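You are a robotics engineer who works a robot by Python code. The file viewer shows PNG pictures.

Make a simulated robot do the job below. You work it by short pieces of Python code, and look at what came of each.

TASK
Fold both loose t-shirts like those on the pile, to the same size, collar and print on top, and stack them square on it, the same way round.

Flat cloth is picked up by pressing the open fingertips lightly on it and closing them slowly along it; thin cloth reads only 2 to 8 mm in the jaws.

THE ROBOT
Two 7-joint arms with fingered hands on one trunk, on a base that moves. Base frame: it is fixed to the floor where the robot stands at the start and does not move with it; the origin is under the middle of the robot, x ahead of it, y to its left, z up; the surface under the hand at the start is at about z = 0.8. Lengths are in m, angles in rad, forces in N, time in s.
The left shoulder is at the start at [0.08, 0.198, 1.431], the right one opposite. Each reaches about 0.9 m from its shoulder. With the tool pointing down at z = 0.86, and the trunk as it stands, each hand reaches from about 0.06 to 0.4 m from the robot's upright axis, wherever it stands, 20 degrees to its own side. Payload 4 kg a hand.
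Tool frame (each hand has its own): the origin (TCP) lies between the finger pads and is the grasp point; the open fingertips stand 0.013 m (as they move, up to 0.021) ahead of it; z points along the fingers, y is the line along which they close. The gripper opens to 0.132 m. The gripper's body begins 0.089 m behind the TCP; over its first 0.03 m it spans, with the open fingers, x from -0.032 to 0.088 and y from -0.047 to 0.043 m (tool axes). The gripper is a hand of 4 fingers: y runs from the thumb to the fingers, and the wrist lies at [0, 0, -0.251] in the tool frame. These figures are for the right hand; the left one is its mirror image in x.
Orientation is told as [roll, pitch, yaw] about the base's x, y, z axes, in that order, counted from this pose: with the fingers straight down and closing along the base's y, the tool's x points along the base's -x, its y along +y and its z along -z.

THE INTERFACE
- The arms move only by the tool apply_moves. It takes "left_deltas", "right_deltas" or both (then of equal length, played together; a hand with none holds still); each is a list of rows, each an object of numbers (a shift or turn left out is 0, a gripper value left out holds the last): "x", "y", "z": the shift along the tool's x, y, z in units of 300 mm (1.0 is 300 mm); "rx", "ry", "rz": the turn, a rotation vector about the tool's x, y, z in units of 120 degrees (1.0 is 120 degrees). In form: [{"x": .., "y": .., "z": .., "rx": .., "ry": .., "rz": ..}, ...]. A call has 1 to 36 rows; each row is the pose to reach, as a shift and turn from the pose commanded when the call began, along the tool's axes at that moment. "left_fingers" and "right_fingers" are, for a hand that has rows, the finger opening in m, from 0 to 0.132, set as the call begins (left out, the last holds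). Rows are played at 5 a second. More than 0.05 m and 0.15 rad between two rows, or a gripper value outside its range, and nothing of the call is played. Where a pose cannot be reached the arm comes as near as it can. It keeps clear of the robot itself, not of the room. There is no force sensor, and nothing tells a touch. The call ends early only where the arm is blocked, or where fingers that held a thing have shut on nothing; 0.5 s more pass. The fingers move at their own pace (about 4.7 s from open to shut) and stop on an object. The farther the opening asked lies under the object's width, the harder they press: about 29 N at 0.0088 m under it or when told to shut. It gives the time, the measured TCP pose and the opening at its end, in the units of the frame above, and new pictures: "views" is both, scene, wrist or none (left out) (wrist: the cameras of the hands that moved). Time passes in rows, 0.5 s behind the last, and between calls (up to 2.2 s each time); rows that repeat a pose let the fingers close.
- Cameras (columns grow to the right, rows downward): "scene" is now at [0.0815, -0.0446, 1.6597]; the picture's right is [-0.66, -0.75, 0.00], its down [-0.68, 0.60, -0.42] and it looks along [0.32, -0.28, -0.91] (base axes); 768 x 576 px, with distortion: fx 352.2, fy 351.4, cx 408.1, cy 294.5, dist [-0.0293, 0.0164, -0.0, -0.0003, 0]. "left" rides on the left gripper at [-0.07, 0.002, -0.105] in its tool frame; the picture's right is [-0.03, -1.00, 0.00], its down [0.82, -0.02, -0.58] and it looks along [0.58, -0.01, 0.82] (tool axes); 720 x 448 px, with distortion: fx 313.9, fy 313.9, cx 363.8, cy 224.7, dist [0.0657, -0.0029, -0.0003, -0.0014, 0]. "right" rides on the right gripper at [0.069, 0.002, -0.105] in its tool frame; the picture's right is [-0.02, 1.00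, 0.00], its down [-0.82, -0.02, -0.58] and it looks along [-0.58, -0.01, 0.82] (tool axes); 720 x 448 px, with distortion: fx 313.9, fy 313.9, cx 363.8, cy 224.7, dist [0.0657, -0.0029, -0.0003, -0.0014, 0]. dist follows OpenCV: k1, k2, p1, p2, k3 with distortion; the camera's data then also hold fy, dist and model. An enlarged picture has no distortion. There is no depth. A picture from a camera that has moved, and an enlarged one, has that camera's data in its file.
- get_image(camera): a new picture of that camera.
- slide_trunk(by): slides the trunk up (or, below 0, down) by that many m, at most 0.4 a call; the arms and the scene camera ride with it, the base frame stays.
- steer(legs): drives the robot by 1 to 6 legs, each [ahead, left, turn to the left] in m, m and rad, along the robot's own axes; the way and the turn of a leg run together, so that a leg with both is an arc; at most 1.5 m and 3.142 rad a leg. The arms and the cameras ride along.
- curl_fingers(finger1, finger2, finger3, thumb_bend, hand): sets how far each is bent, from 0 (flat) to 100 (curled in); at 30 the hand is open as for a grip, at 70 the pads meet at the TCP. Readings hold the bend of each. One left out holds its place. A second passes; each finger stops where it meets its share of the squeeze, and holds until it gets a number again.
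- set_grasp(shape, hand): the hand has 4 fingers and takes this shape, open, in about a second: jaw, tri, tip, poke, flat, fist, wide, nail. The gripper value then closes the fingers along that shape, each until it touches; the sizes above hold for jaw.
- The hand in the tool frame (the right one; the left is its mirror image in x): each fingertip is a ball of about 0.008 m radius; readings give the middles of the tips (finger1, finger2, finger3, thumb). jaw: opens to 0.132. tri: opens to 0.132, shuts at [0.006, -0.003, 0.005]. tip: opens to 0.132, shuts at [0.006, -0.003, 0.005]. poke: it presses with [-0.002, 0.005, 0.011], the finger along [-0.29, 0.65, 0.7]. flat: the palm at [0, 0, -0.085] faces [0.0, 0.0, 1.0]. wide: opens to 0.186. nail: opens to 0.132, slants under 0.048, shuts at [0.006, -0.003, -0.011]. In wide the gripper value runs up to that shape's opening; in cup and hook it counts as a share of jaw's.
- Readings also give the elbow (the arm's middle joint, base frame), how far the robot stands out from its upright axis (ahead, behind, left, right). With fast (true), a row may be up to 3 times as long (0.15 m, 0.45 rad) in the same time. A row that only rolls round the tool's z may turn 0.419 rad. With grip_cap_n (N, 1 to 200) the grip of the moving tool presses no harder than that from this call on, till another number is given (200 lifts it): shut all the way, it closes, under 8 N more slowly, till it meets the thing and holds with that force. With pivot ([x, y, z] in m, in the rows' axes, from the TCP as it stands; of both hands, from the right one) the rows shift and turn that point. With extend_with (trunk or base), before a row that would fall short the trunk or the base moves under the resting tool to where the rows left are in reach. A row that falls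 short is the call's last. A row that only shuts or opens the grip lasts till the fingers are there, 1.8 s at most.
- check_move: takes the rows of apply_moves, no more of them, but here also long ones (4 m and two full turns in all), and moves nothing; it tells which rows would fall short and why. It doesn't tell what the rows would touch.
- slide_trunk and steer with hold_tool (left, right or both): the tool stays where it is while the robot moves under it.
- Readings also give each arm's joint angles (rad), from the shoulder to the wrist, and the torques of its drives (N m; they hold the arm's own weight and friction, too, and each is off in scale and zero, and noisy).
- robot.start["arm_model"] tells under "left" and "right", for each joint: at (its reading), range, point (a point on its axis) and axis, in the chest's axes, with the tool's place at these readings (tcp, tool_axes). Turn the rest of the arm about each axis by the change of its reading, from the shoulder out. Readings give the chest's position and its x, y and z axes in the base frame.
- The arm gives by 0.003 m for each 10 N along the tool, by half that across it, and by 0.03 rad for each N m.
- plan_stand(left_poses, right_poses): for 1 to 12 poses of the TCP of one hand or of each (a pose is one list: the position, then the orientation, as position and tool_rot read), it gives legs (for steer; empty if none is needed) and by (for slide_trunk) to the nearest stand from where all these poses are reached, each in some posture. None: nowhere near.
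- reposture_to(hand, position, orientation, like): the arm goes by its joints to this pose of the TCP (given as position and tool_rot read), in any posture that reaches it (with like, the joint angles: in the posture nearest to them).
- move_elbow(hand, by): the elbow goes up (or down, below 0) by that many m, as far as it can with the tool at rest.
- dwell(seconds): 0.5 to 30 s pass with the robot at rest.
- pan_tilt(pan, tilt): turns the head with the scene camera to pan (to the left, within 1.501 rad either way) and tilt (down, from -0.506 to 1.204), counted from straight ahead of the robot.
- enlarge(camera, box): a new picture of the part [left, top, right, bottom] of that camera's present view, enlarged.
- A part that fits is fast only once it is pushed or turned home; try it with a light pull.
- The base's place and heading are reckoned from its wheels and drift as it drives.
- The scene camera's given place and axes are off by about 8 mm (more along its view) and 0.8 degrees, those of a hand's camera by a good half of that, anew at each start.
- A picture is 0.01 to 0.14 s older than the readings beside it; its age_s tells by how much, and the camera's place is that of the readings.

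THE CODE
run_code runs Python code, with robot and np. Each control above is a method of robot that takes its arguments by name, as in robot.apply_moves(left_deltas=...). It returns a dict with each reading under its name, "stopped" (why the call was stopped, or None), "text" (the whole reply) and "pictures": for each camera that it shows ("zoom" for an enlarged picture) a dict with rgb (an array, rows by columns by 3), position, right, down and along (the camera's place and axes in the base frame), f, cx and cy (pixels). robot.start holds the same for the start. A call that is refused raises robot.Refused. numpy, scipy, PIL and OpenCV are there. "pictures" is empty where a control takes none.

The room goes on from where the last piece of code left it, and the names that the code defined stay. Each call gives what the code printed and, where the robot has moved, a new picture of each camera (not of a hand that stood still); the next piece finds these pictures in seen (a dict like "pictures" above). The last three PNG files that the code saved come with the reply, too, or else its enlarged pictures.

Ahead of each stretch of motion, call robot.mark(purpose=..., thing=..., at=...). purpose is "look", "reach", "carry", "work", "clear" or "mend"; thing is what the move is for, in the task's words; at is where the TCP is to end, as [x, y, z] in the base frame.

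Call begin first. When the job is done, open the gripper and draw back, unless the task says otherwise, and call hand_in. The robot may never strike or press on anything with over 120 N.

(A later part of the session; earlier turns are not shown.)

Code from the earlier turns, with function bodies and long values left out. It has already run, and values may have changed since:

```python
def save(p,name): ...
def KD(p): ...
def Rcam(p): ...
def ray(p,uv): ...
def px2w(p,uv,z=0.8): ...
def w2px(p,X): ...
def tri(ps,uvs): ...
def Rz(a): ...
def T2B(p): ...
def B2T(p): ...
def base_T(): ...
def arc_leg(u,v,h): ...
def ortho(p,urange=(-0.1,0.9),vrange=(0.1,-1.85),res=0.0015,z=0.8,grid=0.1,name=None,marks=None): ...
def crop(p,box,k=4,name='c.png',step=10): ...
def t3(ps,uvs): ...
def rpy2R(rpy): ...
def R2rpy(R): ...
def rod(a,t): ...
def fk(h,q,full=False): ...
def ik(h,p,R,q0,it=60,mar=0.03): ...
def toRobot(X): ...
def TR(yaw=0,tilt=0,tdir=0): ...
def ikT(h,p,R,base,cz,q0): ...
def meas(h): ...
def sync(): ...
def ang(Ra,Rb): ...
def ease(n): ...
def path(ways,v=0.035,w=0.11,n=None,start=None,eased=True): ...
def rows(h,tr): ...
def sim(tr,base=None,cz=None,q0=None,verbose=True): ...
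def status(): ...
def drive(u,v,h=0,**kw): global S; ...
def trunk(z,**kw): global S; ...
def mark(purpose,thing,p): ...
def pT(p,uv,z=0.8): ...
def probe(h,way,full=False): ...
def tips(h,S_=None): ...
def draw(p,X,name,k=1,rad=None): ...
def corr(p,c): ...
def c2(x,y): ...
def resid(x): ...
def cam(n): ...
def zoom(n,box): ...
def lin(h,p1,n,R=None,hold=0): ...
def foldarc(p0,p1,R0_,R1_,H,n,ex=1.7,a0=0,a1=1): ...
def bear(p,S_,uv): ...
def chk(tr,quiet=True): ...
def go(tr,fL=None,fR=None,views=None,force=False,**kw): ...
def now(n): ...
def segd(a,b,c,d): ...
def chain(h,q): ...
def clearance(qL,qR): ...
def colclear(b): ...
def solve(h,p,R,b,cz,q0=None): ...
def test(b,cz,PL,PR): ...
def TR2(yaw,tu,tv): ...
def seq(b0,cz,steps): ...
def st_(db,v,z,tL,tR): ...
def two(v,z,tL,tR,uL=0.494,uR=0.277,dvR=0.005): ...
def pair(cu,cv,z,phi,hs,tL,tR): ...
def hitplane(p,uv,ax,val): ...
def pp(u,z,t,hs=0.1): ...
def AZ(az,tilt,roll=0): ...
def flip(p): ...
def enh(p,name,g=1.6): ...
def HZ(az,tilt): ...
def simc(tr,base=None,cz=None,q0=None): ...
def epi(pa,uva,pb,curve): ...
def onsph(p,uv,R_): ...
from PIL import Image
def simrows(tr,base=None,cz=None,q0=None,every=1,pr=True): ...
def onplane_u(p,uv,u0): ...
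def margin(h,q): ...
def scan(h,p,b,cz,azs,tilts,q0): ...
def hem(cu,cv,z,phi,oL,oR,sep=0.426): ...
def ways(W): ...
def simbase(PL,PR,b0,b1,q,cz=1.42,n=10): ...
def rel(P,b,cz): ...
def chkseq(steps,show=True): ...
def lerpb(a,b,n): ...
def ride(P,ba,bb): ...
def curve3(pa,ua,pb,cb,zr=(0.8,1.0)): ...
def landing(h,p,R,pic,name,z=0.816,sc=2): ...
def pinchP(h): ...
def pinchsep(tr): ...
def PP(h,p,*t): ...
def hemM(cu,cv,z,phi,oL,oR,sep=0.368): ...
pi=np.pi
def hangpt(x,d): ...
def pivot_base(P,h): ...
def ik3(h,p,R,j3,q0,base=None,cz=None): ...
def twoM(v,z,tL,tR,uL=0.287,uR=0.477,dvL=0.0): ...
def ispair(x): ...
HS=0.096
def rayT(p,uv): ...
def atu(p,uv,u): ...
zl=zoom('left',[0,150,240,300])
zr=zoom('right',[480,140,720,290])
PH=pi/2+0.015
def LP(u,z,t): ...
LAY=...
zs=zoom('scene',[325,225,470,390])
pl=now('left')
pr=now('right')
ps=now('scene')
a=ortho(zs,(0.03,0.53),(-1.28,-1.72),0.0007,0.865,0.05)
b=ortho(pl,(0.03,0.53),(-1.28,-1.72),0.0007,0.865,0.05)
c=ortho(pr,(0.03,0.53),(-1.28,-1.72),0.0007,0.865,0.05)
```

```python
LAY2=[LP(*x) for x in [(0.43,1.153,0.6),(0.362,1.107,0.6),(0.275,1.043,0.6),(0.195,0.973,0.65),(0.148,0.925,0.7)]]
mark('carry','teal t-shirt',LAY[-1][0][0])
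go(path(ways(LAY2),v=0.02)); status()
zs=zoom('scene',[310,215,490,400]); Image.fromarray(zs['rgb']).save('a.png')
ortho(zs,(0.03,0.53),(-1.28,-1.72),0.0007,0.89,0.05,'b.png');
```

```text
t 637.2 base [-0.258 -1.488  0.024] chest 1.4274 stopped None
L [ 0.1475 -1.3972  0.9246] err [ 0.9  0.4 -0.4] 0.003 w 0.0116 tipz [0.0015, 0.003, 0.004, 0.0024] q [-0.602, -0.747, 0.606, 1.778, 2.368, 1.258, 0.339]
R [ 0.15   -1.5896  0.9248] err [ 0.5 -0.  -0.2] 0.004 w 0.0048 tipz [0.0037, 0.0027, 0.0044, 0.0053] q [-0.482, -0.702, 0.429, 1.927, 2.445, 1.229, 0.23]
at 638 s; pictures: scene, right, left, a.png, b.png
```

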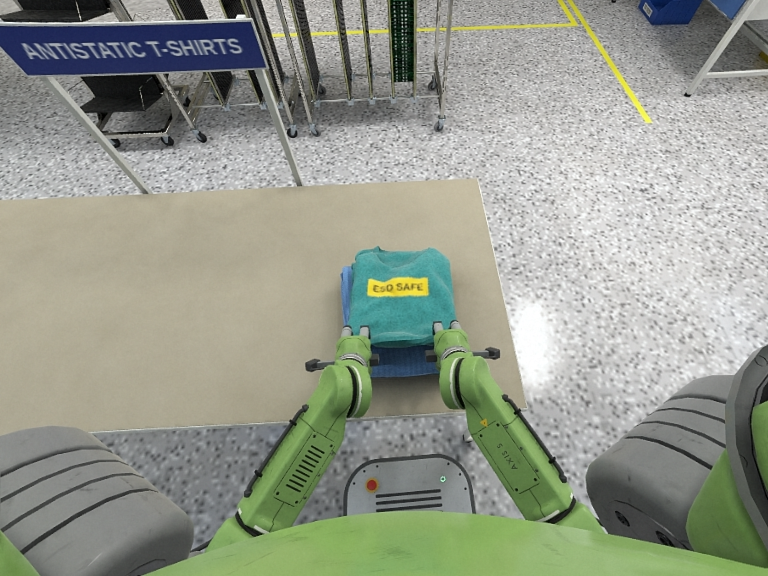

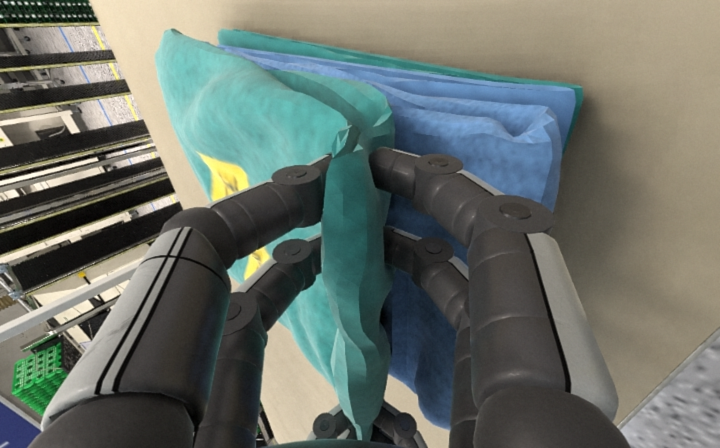

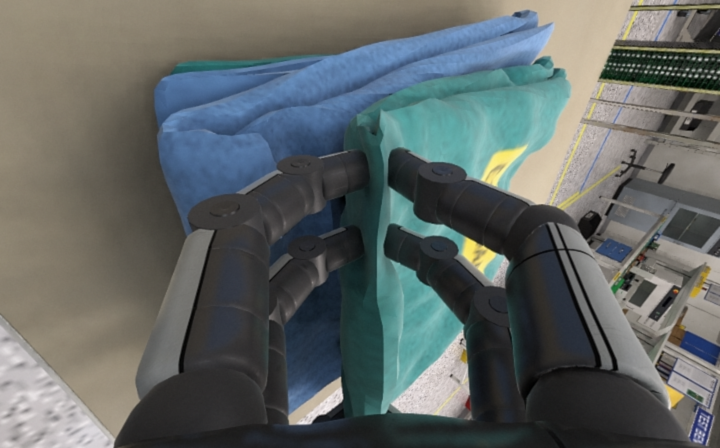

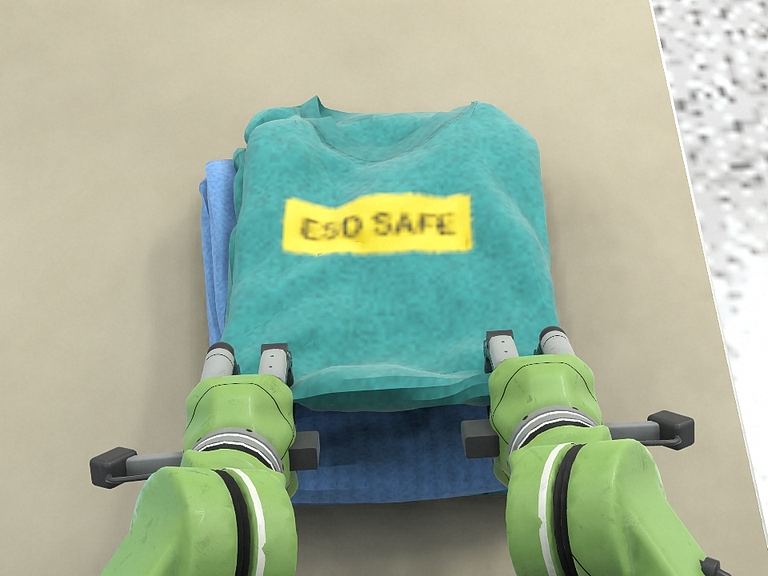

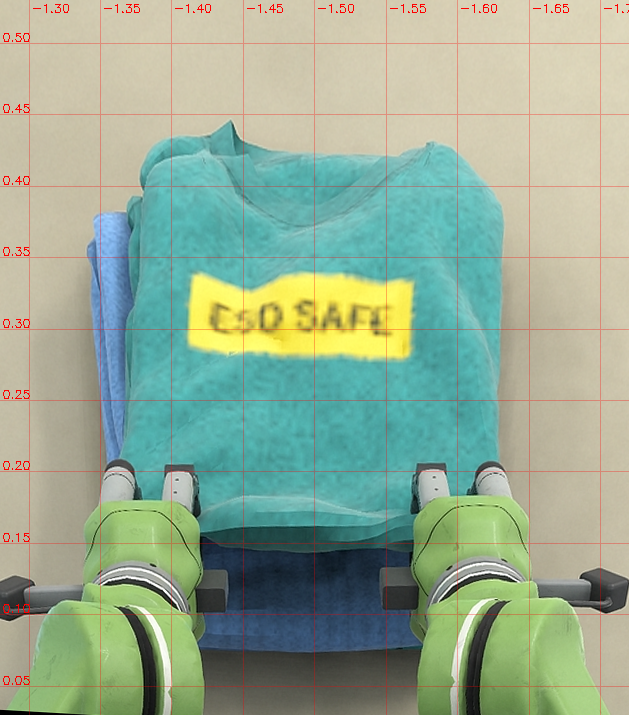

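```python
zl=zoom('left',[430,10,620,290]); zr=zoom('right',[130,15,330,295]); pl=now('left'); pr=now('right')
enh(zl,'a.png'); enh(zr,'b.png'); zs=zoom('scene',[335,235,465,335]); enh(zs,'c.png'); print(zl['rgb'].shape,zr['rgb'].shape)
```

```text
(450, 720, 3) (450, 720, 3)
at 642 s; pictures: a.png, b.png, c.png
```

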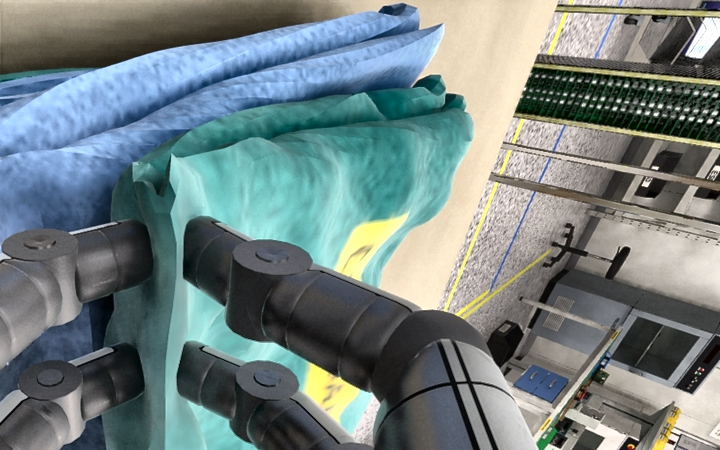

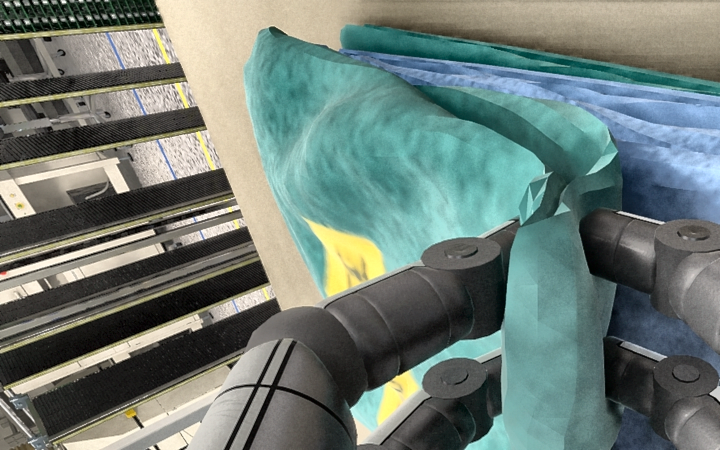

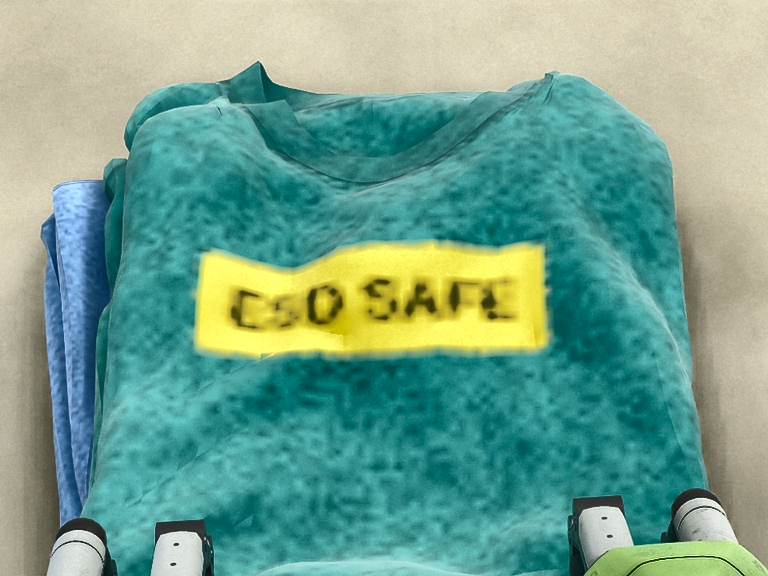

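```python
print('print far-left',t3([zl,zs],[(408,213),(203,251)]))
print('print near-left',t3([zl,zs],[(358,226),(196,351)]))
print('print far-right',t3([zr,zs],[(302,218),(544,243)]))
print('print near-right',t3([zr,zs],[(373,240),(548,348)]))
print('blue left shoulder',t3([zl,zs],[(443,25),(53,185)]))
print('teal right shoulder',t3([zr,zs],[(268,29),(668,150)]))
print('teal left shoulder',t3([zl,zs],[(470,115),(130,140)]))
print('pile far right corner', [np.ravel(pT(zr,(345,27),z)).round(3) for z in (0.81,0.825,0.84)])
print('pile near right corner', [np.ravel(pT(pr,(583,88),z)).round(3) for z in (0.81,0.825,0.84)])
print('pile near left corner', [np.ravel(pT(pl,(178,62),z)).round(3) for z in (0.81,0.825,0.84)])
```

```text
print far-left (array([ 0.3318, -1.4169,  0.9005]), [[1.5, -1.4], [1.7, 1.2]])
print near-left (array([ 0.2812, -1.4125,  0.9012]), [[-1.6, 1.5], [-1.7, -1.0]])
print far-right (array([ 0.3189, -1.5669,  0.9127]), [[-2.1, -1.9], [-2.0, 1.8]])
print near-right (array([ 0.2712, -1.5661,  0.9048]), [[0.4, 0.4], [0.4, -0.2]])
blue left shoulder (array([ 0.3994, -1.3412,  0.8604]), [[2.1, -3.1], [3.1, 1.0]])
teal right shoulder (array([ 0.3964, -1.6352,  0.869 ]), [[-0.9, -1.4], [-1.2, 0.7]])
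teal left shoulder (array([ 0.4043, -1.3816,  0.887 ]), [[2.2, -2.5], [2.9, 1.3]])
pile far right corner [array([ 0.425, -1.63 ,  0.81 ]), array([ 0.398, -1.632,  0.825]), array([ 0.371, -1.635,  0.84 ])]
pile near right corner [array([ 0.102, -1.622,  0.81 ]), array([ 0.1  , -1.625,  0.825]), array([ 0.098, -1.628,  0.84 ])]
pile near left corner [array([ 0.118, -1.356,  0.81 ]), array([ 0.114, -1.353,  0.825]), array([ 0.111, -1.351,  0.84 ])]
at 642 s; pictures: none, as the robot has not moved
```

```python
FIN=LP(0.12,0.904,0.73)
mark('carry','teal t-shirt',FIN[0][0])
go(path(ways([LP(0.13,0.913,0.715),FIN]),v=0.009)); status()
zs=zoom('scene',[310,215,490,400]); Image.fromarray(zs['rgb']).save('a.png')
ortho(zs,(0.03,0.53),(-1.28,-1.72),0.0007,0.89,0.05,'b.png');
```

```text
t 643.4 base [-0.258 -1.488  0.024] chest 1.4274 stopped None
L [ 0.1195 -1.397   0.9032] err [ 0.9  1.  -0.8] 0.005 w 0.0116 tipz [0.0015, 0.003, 0.004, 0.0024] q [-0.7, -0.787, 0.532, 1.792, 2.293, 1.178, 0.536]
R [ 0.1223 -1.59    0.904 ] err [0.8 0.  0. ] 0.004 w 0.0048 tipz [0.0037, 0.0027, 0.0043, 0.0053] q [-0.579, -0.749, 0.361, 1.934, 2.37, 1.129, 0.433]
at 644 s; pictures: scene, right, left, a.png, b.png
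```

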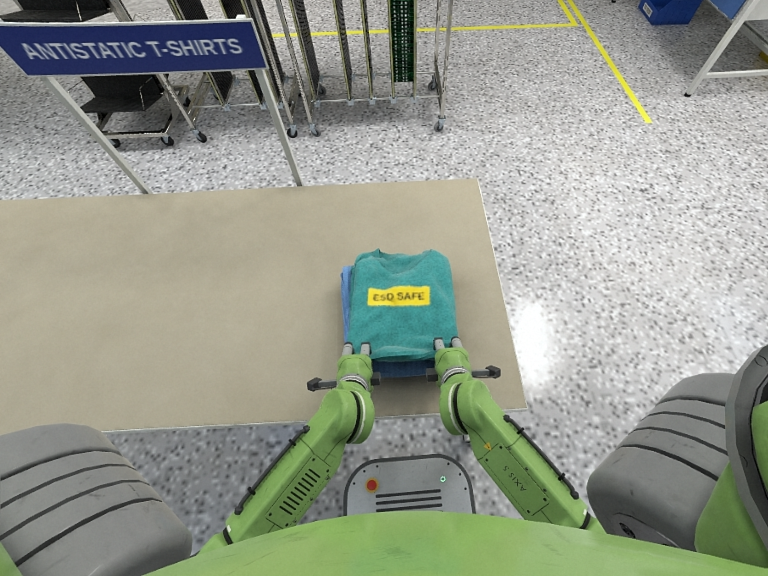

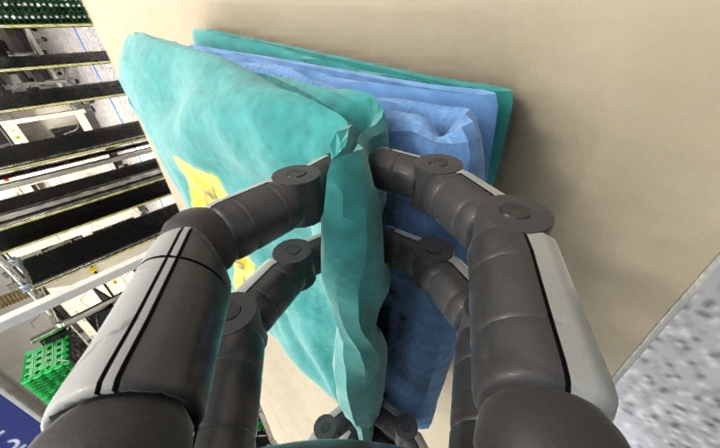

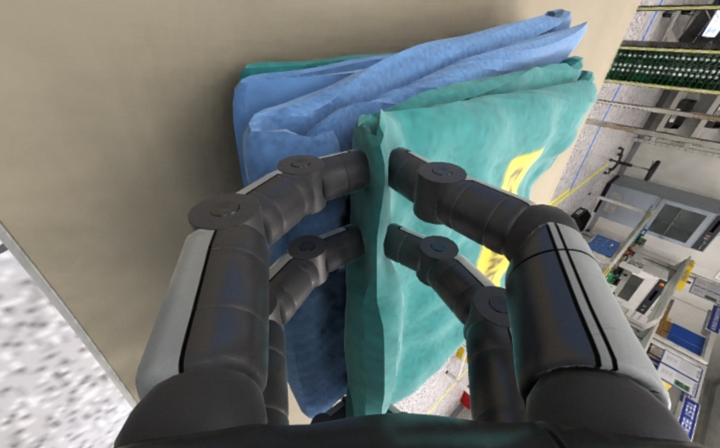

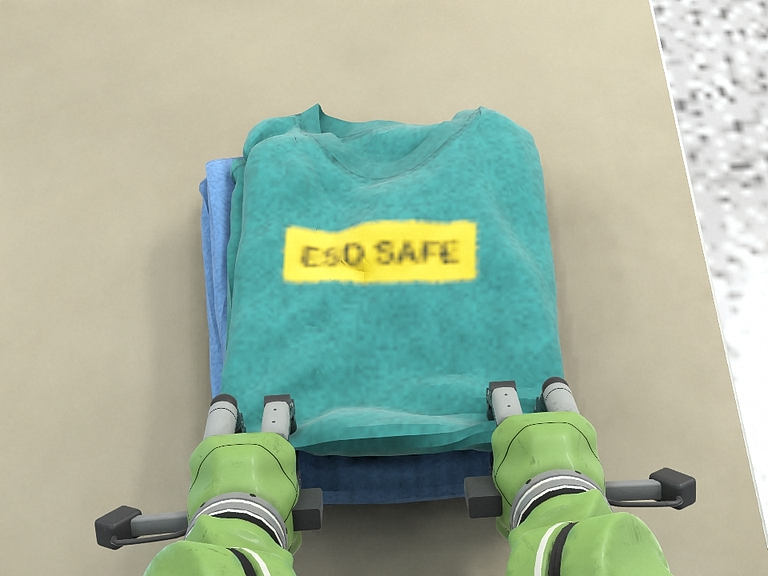

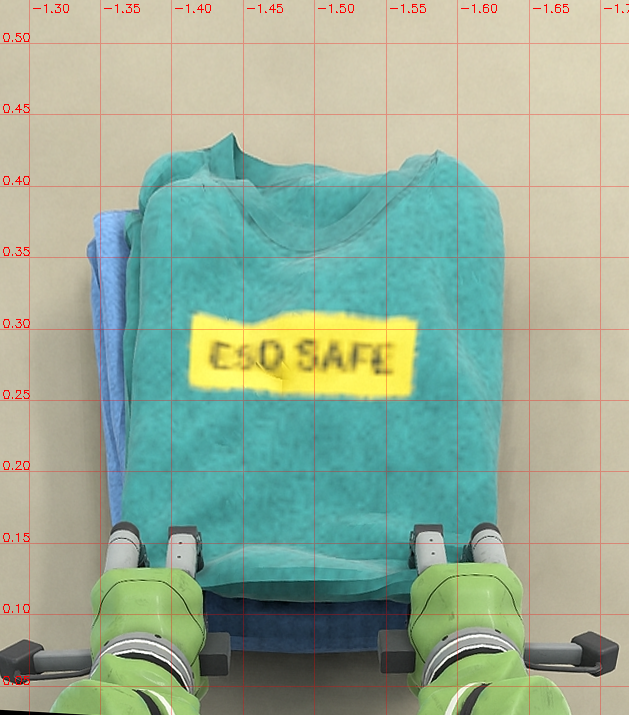

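```python
O1=LP(0.117,0.904,0.73)
tr={h:lin(h,O1[i][0],6) for i,h in enumerate('LR')}
W=[LP(0.095,0.909,0.73),LP(0.068,0.92,0.7),LP(0.045,0.95,0.62)]
t2=path(ways(W),v=0.012,start={h:tr[h][-1] for h in 'LR'})
for h in 'LR': tr[h]+=t2[h]
simc(tr)
mark('clear','teal t-shirt',W[-1][0][0])
go(tr,0.042,0.042); status()
zs=zoom('scene',[310,215,490,400]); Image.fromarray(zs['rgb']).save('a.png')
ortho(zs,(0.03,0.53),(-1.28,-1.72),0.0007,0.89,0.05,'b.png');
```

```text
n 14 err L 0.000 R 0.000 dq 0.06 0.07 clear 0.082 maxsep 0.192 [-0.97 -1.    0.64  2.01  2.17  1.55  0.56] [-0.84 -0.96  0.44  2.17  2.24  1.47  0.49]
t 648.6 base [-0.258 -1.488  0.024] chest 1.4247 stopped None
L [ 0.0437 -1.3981  0.949 ] err [ 0.1  1.  -1. ] 0.004 w 0.0416 tipz [0.0049, 0.0044, 0.0053, 0.0063] q [-0.955, -0.955, 0.565, 2.059, 2.169, 1.559, 0.527]
R [ 0.0463 -1.5917  0.9504] err [-0.1 -0.6  0.4] 0.005 w 0.0428 tipz [0.0051, 0.0054, 0.0044, 0.0055] q [-0.829, -0.965, 0.445, 2.173, 2.244, 1.471, 0.471]
at 649 s; pictures: scene, right, left, a.png, b.png
```

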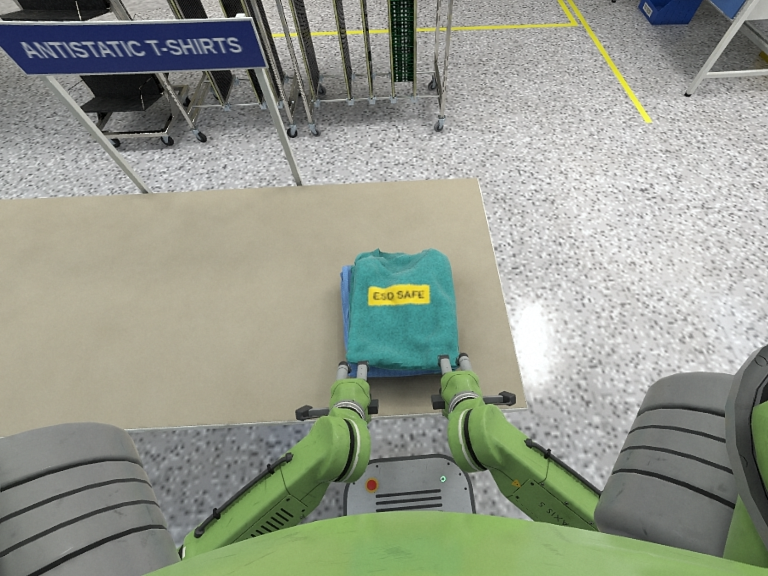

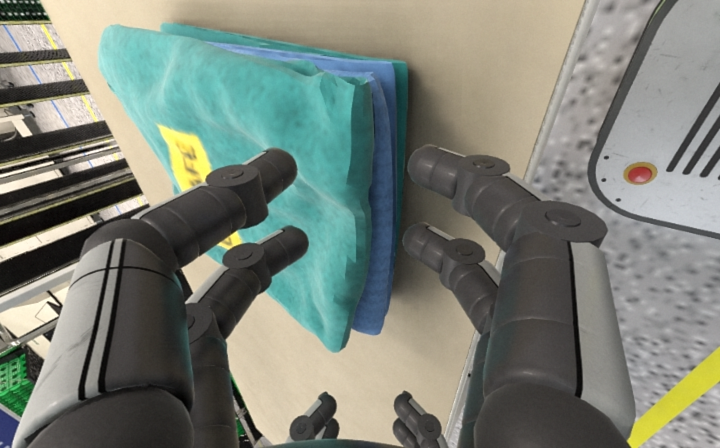

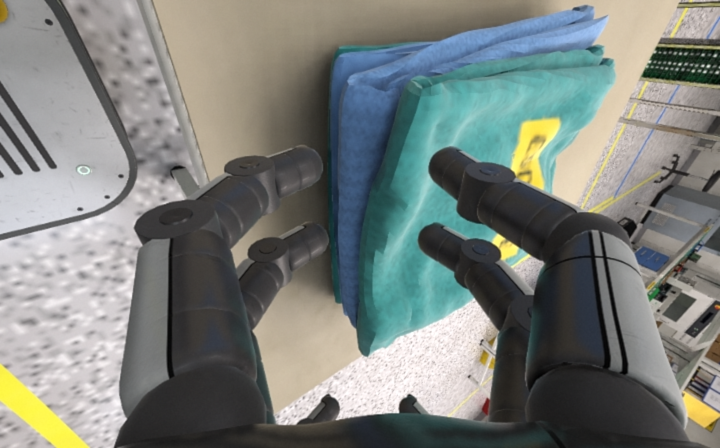

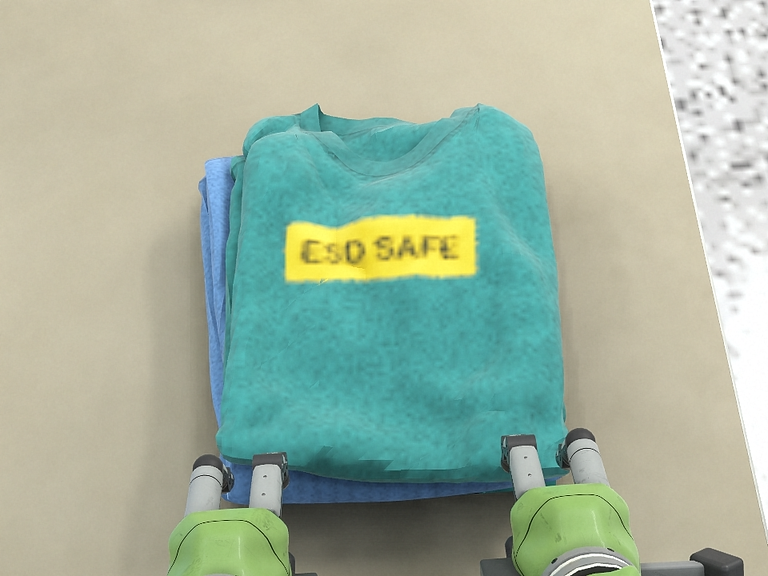

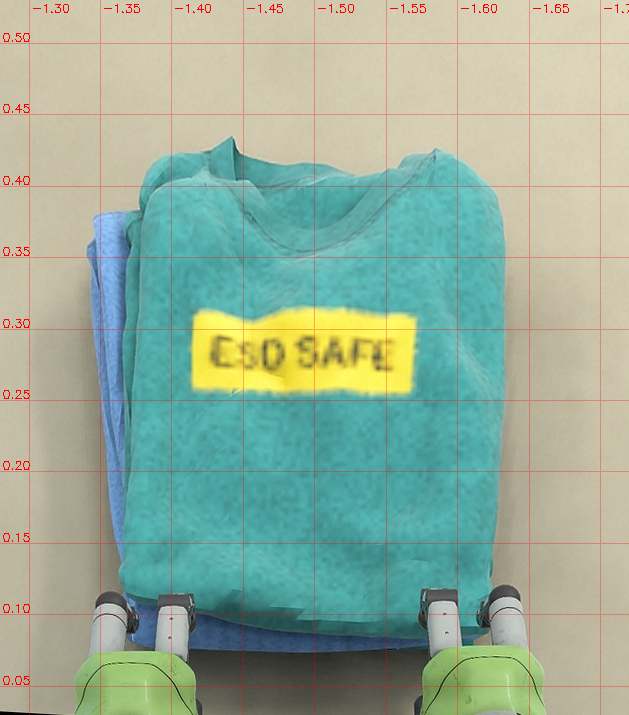

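```python
pl=now('left'); pr=now('right'); zs=zoom('scene',[325,235,475,390])
zl=zoom('left',[310,0,630,200]); zr=zoom('right',[90,5,420,210])
Image.fromarray(zl['rgb']).save('a.png'); Image.fromarray(zr['rgb']).save('b.png'); Image.fromarray(zs['rgb']).save('c.png')
```

```text
at 649 s; pictures: a.png, b.png, c.png
```

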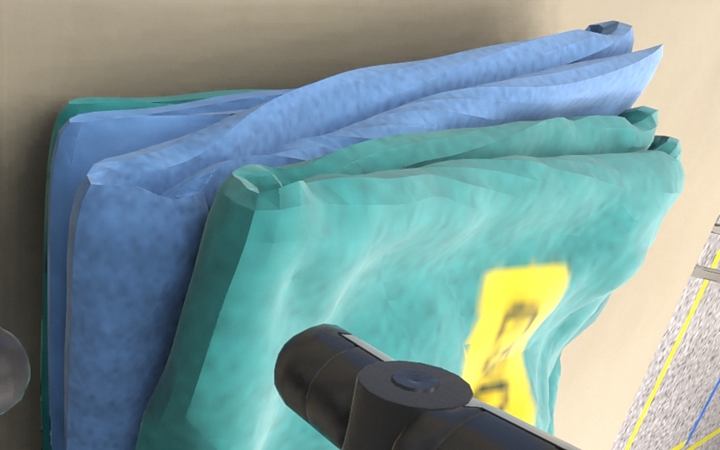

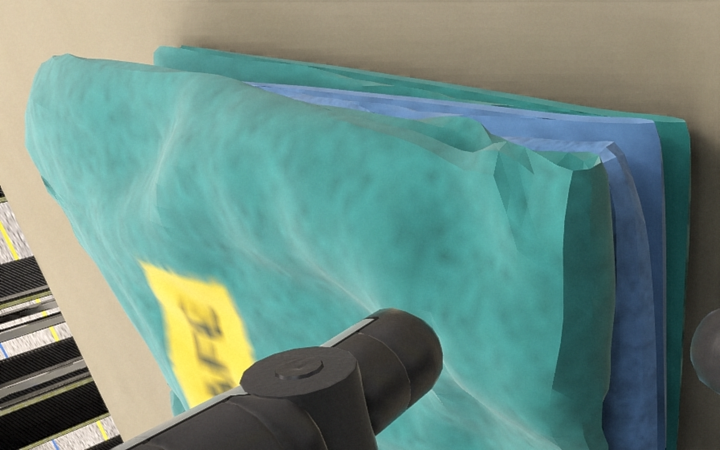

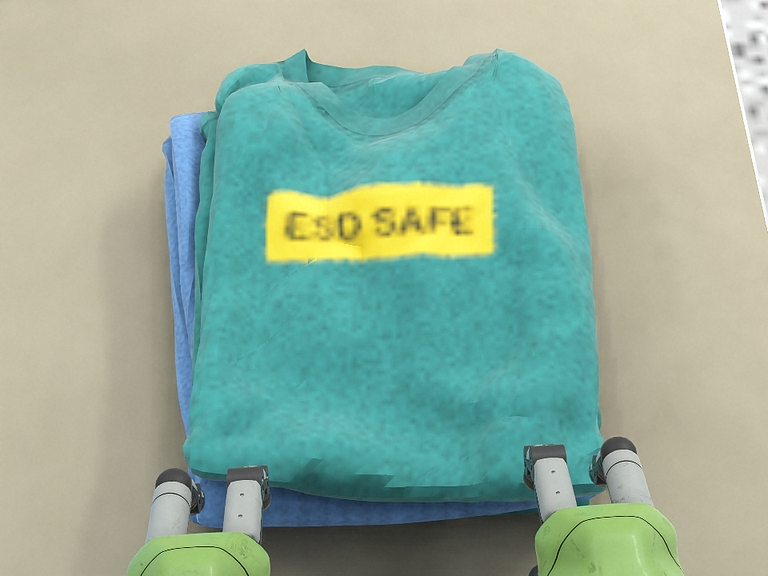

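```python
for nm,ps_,uv in [('teal near-left',[zl,zs,pr],[(236,174),(185,457),(337,350)]),('teal near-right',[zr,pl],[(598,160),(365,355)]),
  ('print far-left',[zl,zs],[(566,264),(269,192)]),('print near-left',[zl,zs],[(485,269),(266,262)]),('print far-right',[zr,zs],[(141,263),(494,185)]),('print near-right',[zr,zs],[(225,285),(495,252)]),
  ('blue left shoulder',[zl,zs],[(662,46),(171,117)]),('teal hem left corner',[zl,zs],[(655,110),(203,114)]),('teal back left shoulder',[zl,zs],[(678,139),(215,100)]),('teal right shoulder',[zr,zs],[(45,62),(558,82)]),('teal right collar tip',[zr,zs],[(48,190),(497,50)]),
  ('blue near-left',[zl,pr],[(90,178),(378,334)])]:
    X,e=t3(ps_,uv); print(nm,X.round(3),e)
print('pile near right top',np.ravel(pT(zr,(655,122),0.84)).round(3),'near left top',np.ravel(pT(zl,(72,119),0.84)).round(3))
```

```text
teal near-left [ 0.116 -1.364  0.895] [[22.0, 0.6], [-1.7, 7.5], [1.1, -2.6]]
teal near-right [ 0.091 -1.625  0.881] [[-9.6, 0.3], [-2.3, -0.0]]
print far-left [ 0.312 -1.417  0.889] [[2.1, -2.3], [1.5, 0.7]]
print near-left [ 0.261 -1.414  0.882] [[0.8, -1.0], [0.6, 0.3]]
print far-right [ 0.295 -1.569  0.911] [[-2.6, -2.6], [-1.5, 1.0]]
print near-right [ 0.248 -1.567  0.903] [[-1.3, -1.3], [-0.7, 0.5]]
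blue left shoulder [ 0.401 -1.341  0.858] [[2.5, -3.6], [2.0, 0.4]]
teal hem left corner [ 0.396 -1.366  0.867] [[1.7, -2.3], [1.3, 0.4]]
teal back left shoulder [ 0.399 -1.377  0.88 ] [[1.7, -2.1], [1.3, 0.4]]
teal right shoulder [ 0.404 -1.63   0.875] [[1.4, 1.7], [1.0, -0.4]]
teal right collar tip [ 0.42  -1.58   0.893] [[-8.4, -8.8], [-5.7, 3.0]]
blue near-left [ 0.089 -1.368  0.86 ] [[-0.8, -0.1], [-0.2, 0.0]]
pile near right top [ 0.097 -1.627  0.84 ] near left top [ 0.097 -1.357  0.84 ]
at 649 s; pictures: none, as the robot has not moved
```

```python
from scipy.ndimage import gaussian_filter, uniform_filter
zl2=zoom('left',[340,40,630,370]); zr2=zoom('right',[90,15,400,360])
zz=np.arange(0.85,0.935,0.0025); UR=(0.08,0.46); VR=(-1.35,-1.65); res=0.0015
def feat(p,z):
    im=ortho(p,UR,VR,res,z,0).astype(np.float32); g=im.mean(2); g=gaussian_filter(g,1.0)-gaussian_filter(g,6); m=(im[...,1]>im[...,0]*1.15)|((im[...,0]>180)&(im[...,2]<140))
    return g*m,m
def ncc(a,b,w=25):
    return uniform_filter(a*b,w)/np.sqrt(uniform_filter(a*a,w)*uniform_filter(b*b,w)+1e-3)
C=[]
for z in zz:
    s,ms=feat(zs,z); l,ml=feat(zl2,z); r,mr=feat(zr2,z)
    C.append(np.maximum(ncc(s,l)*(uniform_filter(ml*1.0,25)>0.8),0)+np.maximum(ncc(s,r)*(uniform_filter(mr*1.0,25)>0.8),0))
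C=np.array(C); C=gaussian_filter(C,(0.7,3,3)); Hm=zz[C.argmax(0)]; Q=C.max(0)
us=np.arange(UR[1],UR[0],-res); vs=np.arange(VR[0],VR[1],-res)
print('      '+' '.join('%6.2f'%v for v in vs[15::20]))
for i in range(20,len(us),20): print('%.2f  '%us[i]+' '.join(('%6.3f'%Hm[i,j] if Q[i,j]>0.35 else '   -  ') for j in range(15,len(vs),20)))
```

```text
-1.37  -1.40  -1.43  -1.46  -1.49  -1.52  -1.55  -1.58  -1.61  -1.64
0.43     -      -      -      -      -      -      -      -      -      -  
0.40     -    0.872    -      -      -    0.875    -      -    0.855    -  
0.37     -    0.880    -      -    0.870  0.880    -      -    0.890    -  
0.34     -    0.890    -      -      -      -    0.852  0.900  0.900    -  
0.31   0.885  0.890  0.890    -      -      -    0.907  0.907  0.895    -  
0.28   0.882  0.890  0.887    -      -      -    0.907  0.910  0.902    -  
0.25     -    0.882  0.885    -      -      -    0.902  0.905  0.907    -  
0.22   0.887    -      -      -      -      -      -    0.905    -      -  
0.19   0.887  0.850    -      -      -      -      -      -    0.905    -  
0.16   0.857  0.895  0.852  0.850  0.870  0.877  0.870  0.897  0.907    -  
0.13   0.897  0.897  0.867  0.895  0.882  0.877  0.877  0.900  0.892    -  
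0.10   0.897  0.875  0.892  0.890  0.885  0.885  0.892  0.890  0.872    -
at 649 s; pictures: 796_zoom.png, 797_zoom.png
```

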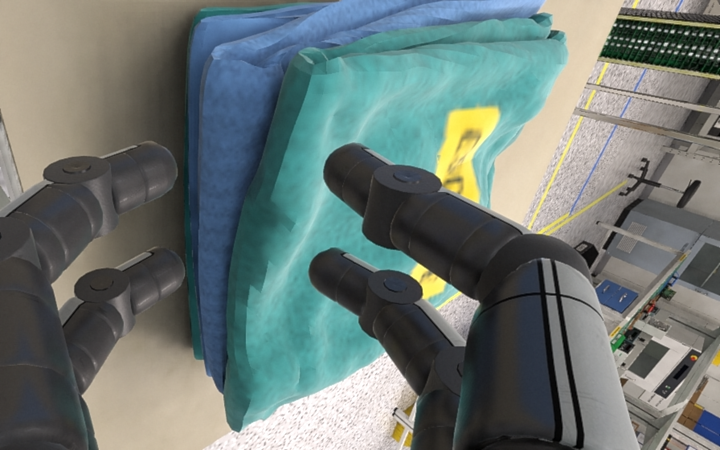

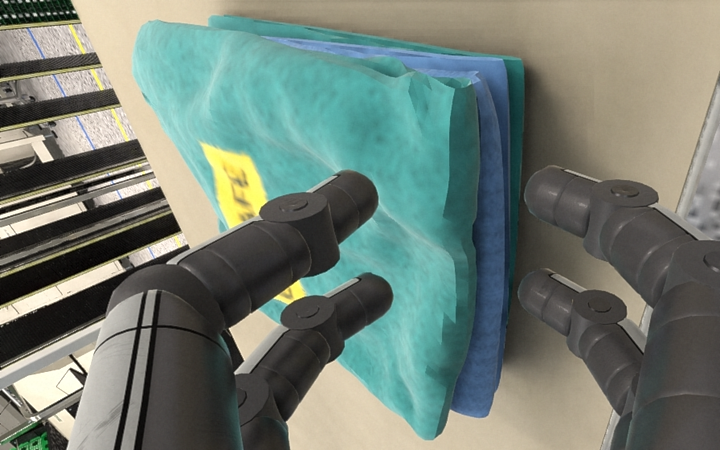

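```python
Z=LP(0.04,1.05,0.6)
tr=path(ways([Z]),v=0.025); simc(tr)
mark('clear','teal t-shirt',Z[0][0])
go(tr); status()
zs=zoom('scene',[310,215,490,400]); Image.fromarray(zs['rgb']).save('a.png')
ortho(now('scene'),(-0.1,0.9),(0.1,-1.9),0.002,0.8,0,'b.png');
```

```text
n 5 err L 0.000 R 0.000 dq 0.09 0.09 clear 0.082 maxsep 0.192 [-0.98 -1.08  0.82  2.22  2.03  1.94  0.23] [-0.85 -1.08  0.68  2.35  2.11  1.86  0.19]
t 650.3 base [-0.258 -1.488  0.024] chest 1.4252 stopped None
L [ 0.0383 -1.3985  1.0494] err [-0.2  0.7 -0.6] 0.008 w 0.0416 tipz [0.0049, 0.0044, 0.0053, 0.0063] q [-0.967, -0.963, 0.663, 2.311, 2.002, 1.986, 0.176]
R [ 0.0415 -1.5922  1.0496] err [ 0.  -1.  -0.4] 0.006 w 0.0426 tipz [0.0051, 0.0054, 0.0044, 0.0055] q [-0.843, -1.018, 0.602, 2.393, 2.096, 1.887, 0.155]
at 650 s; pictures: scene, right, left, a.png, b.png
```

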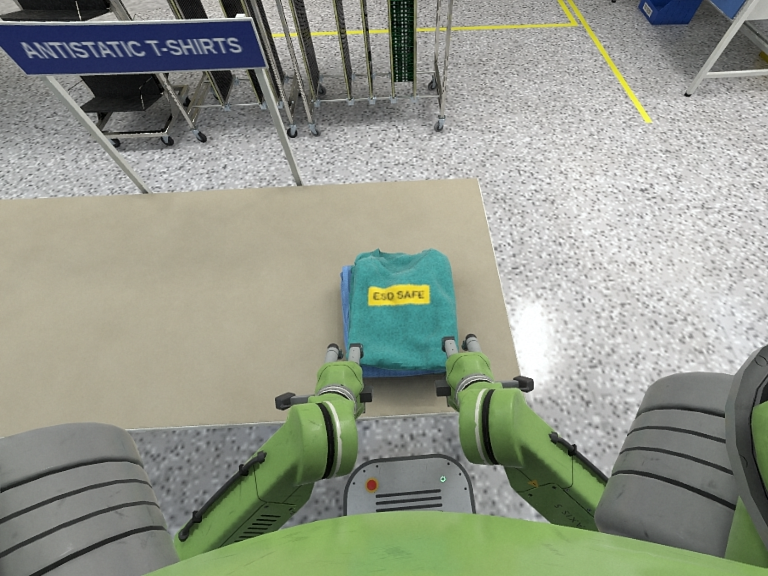

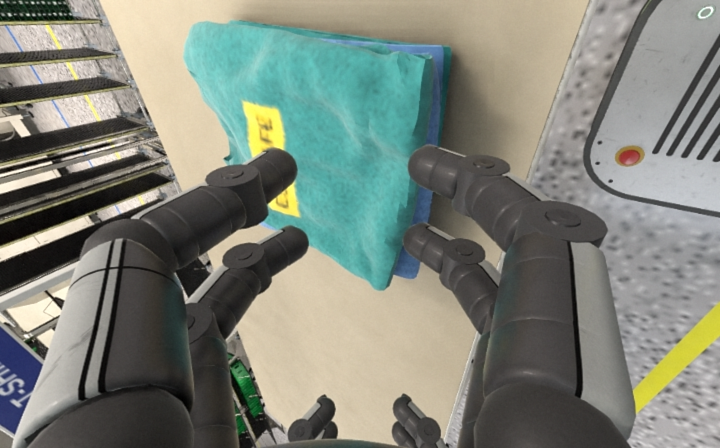

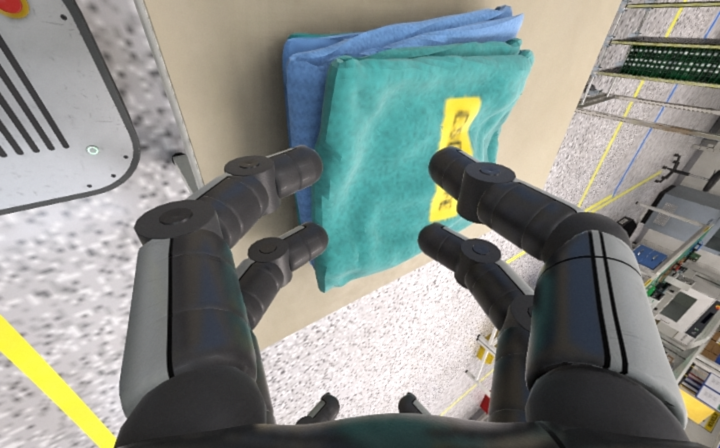

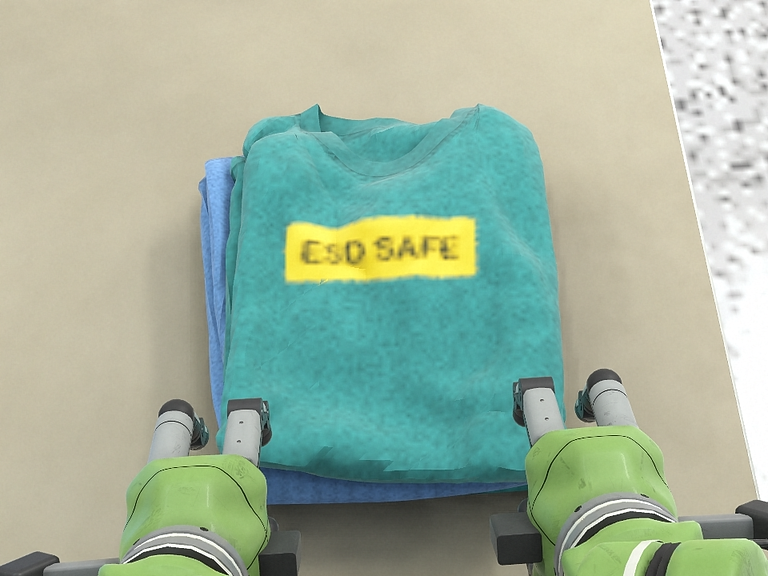

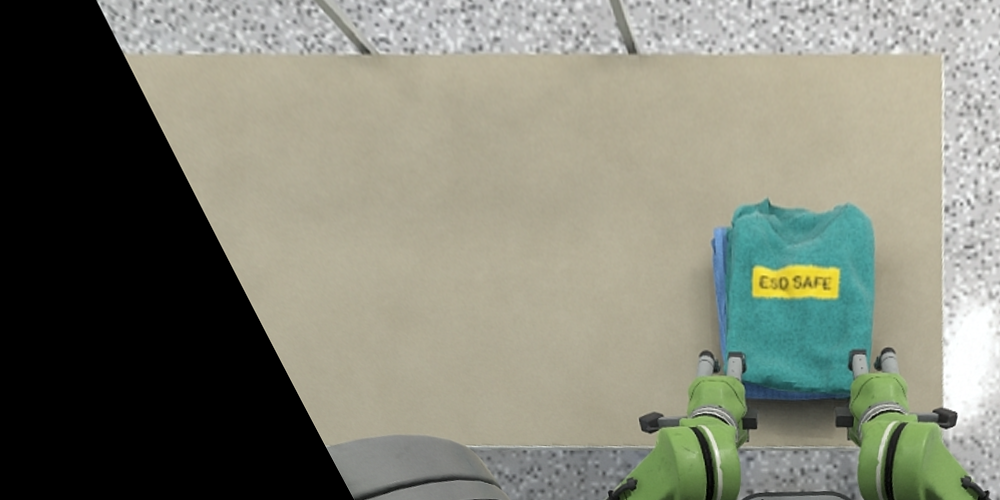

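Request:
hand_in()

```text
Handed in.
```

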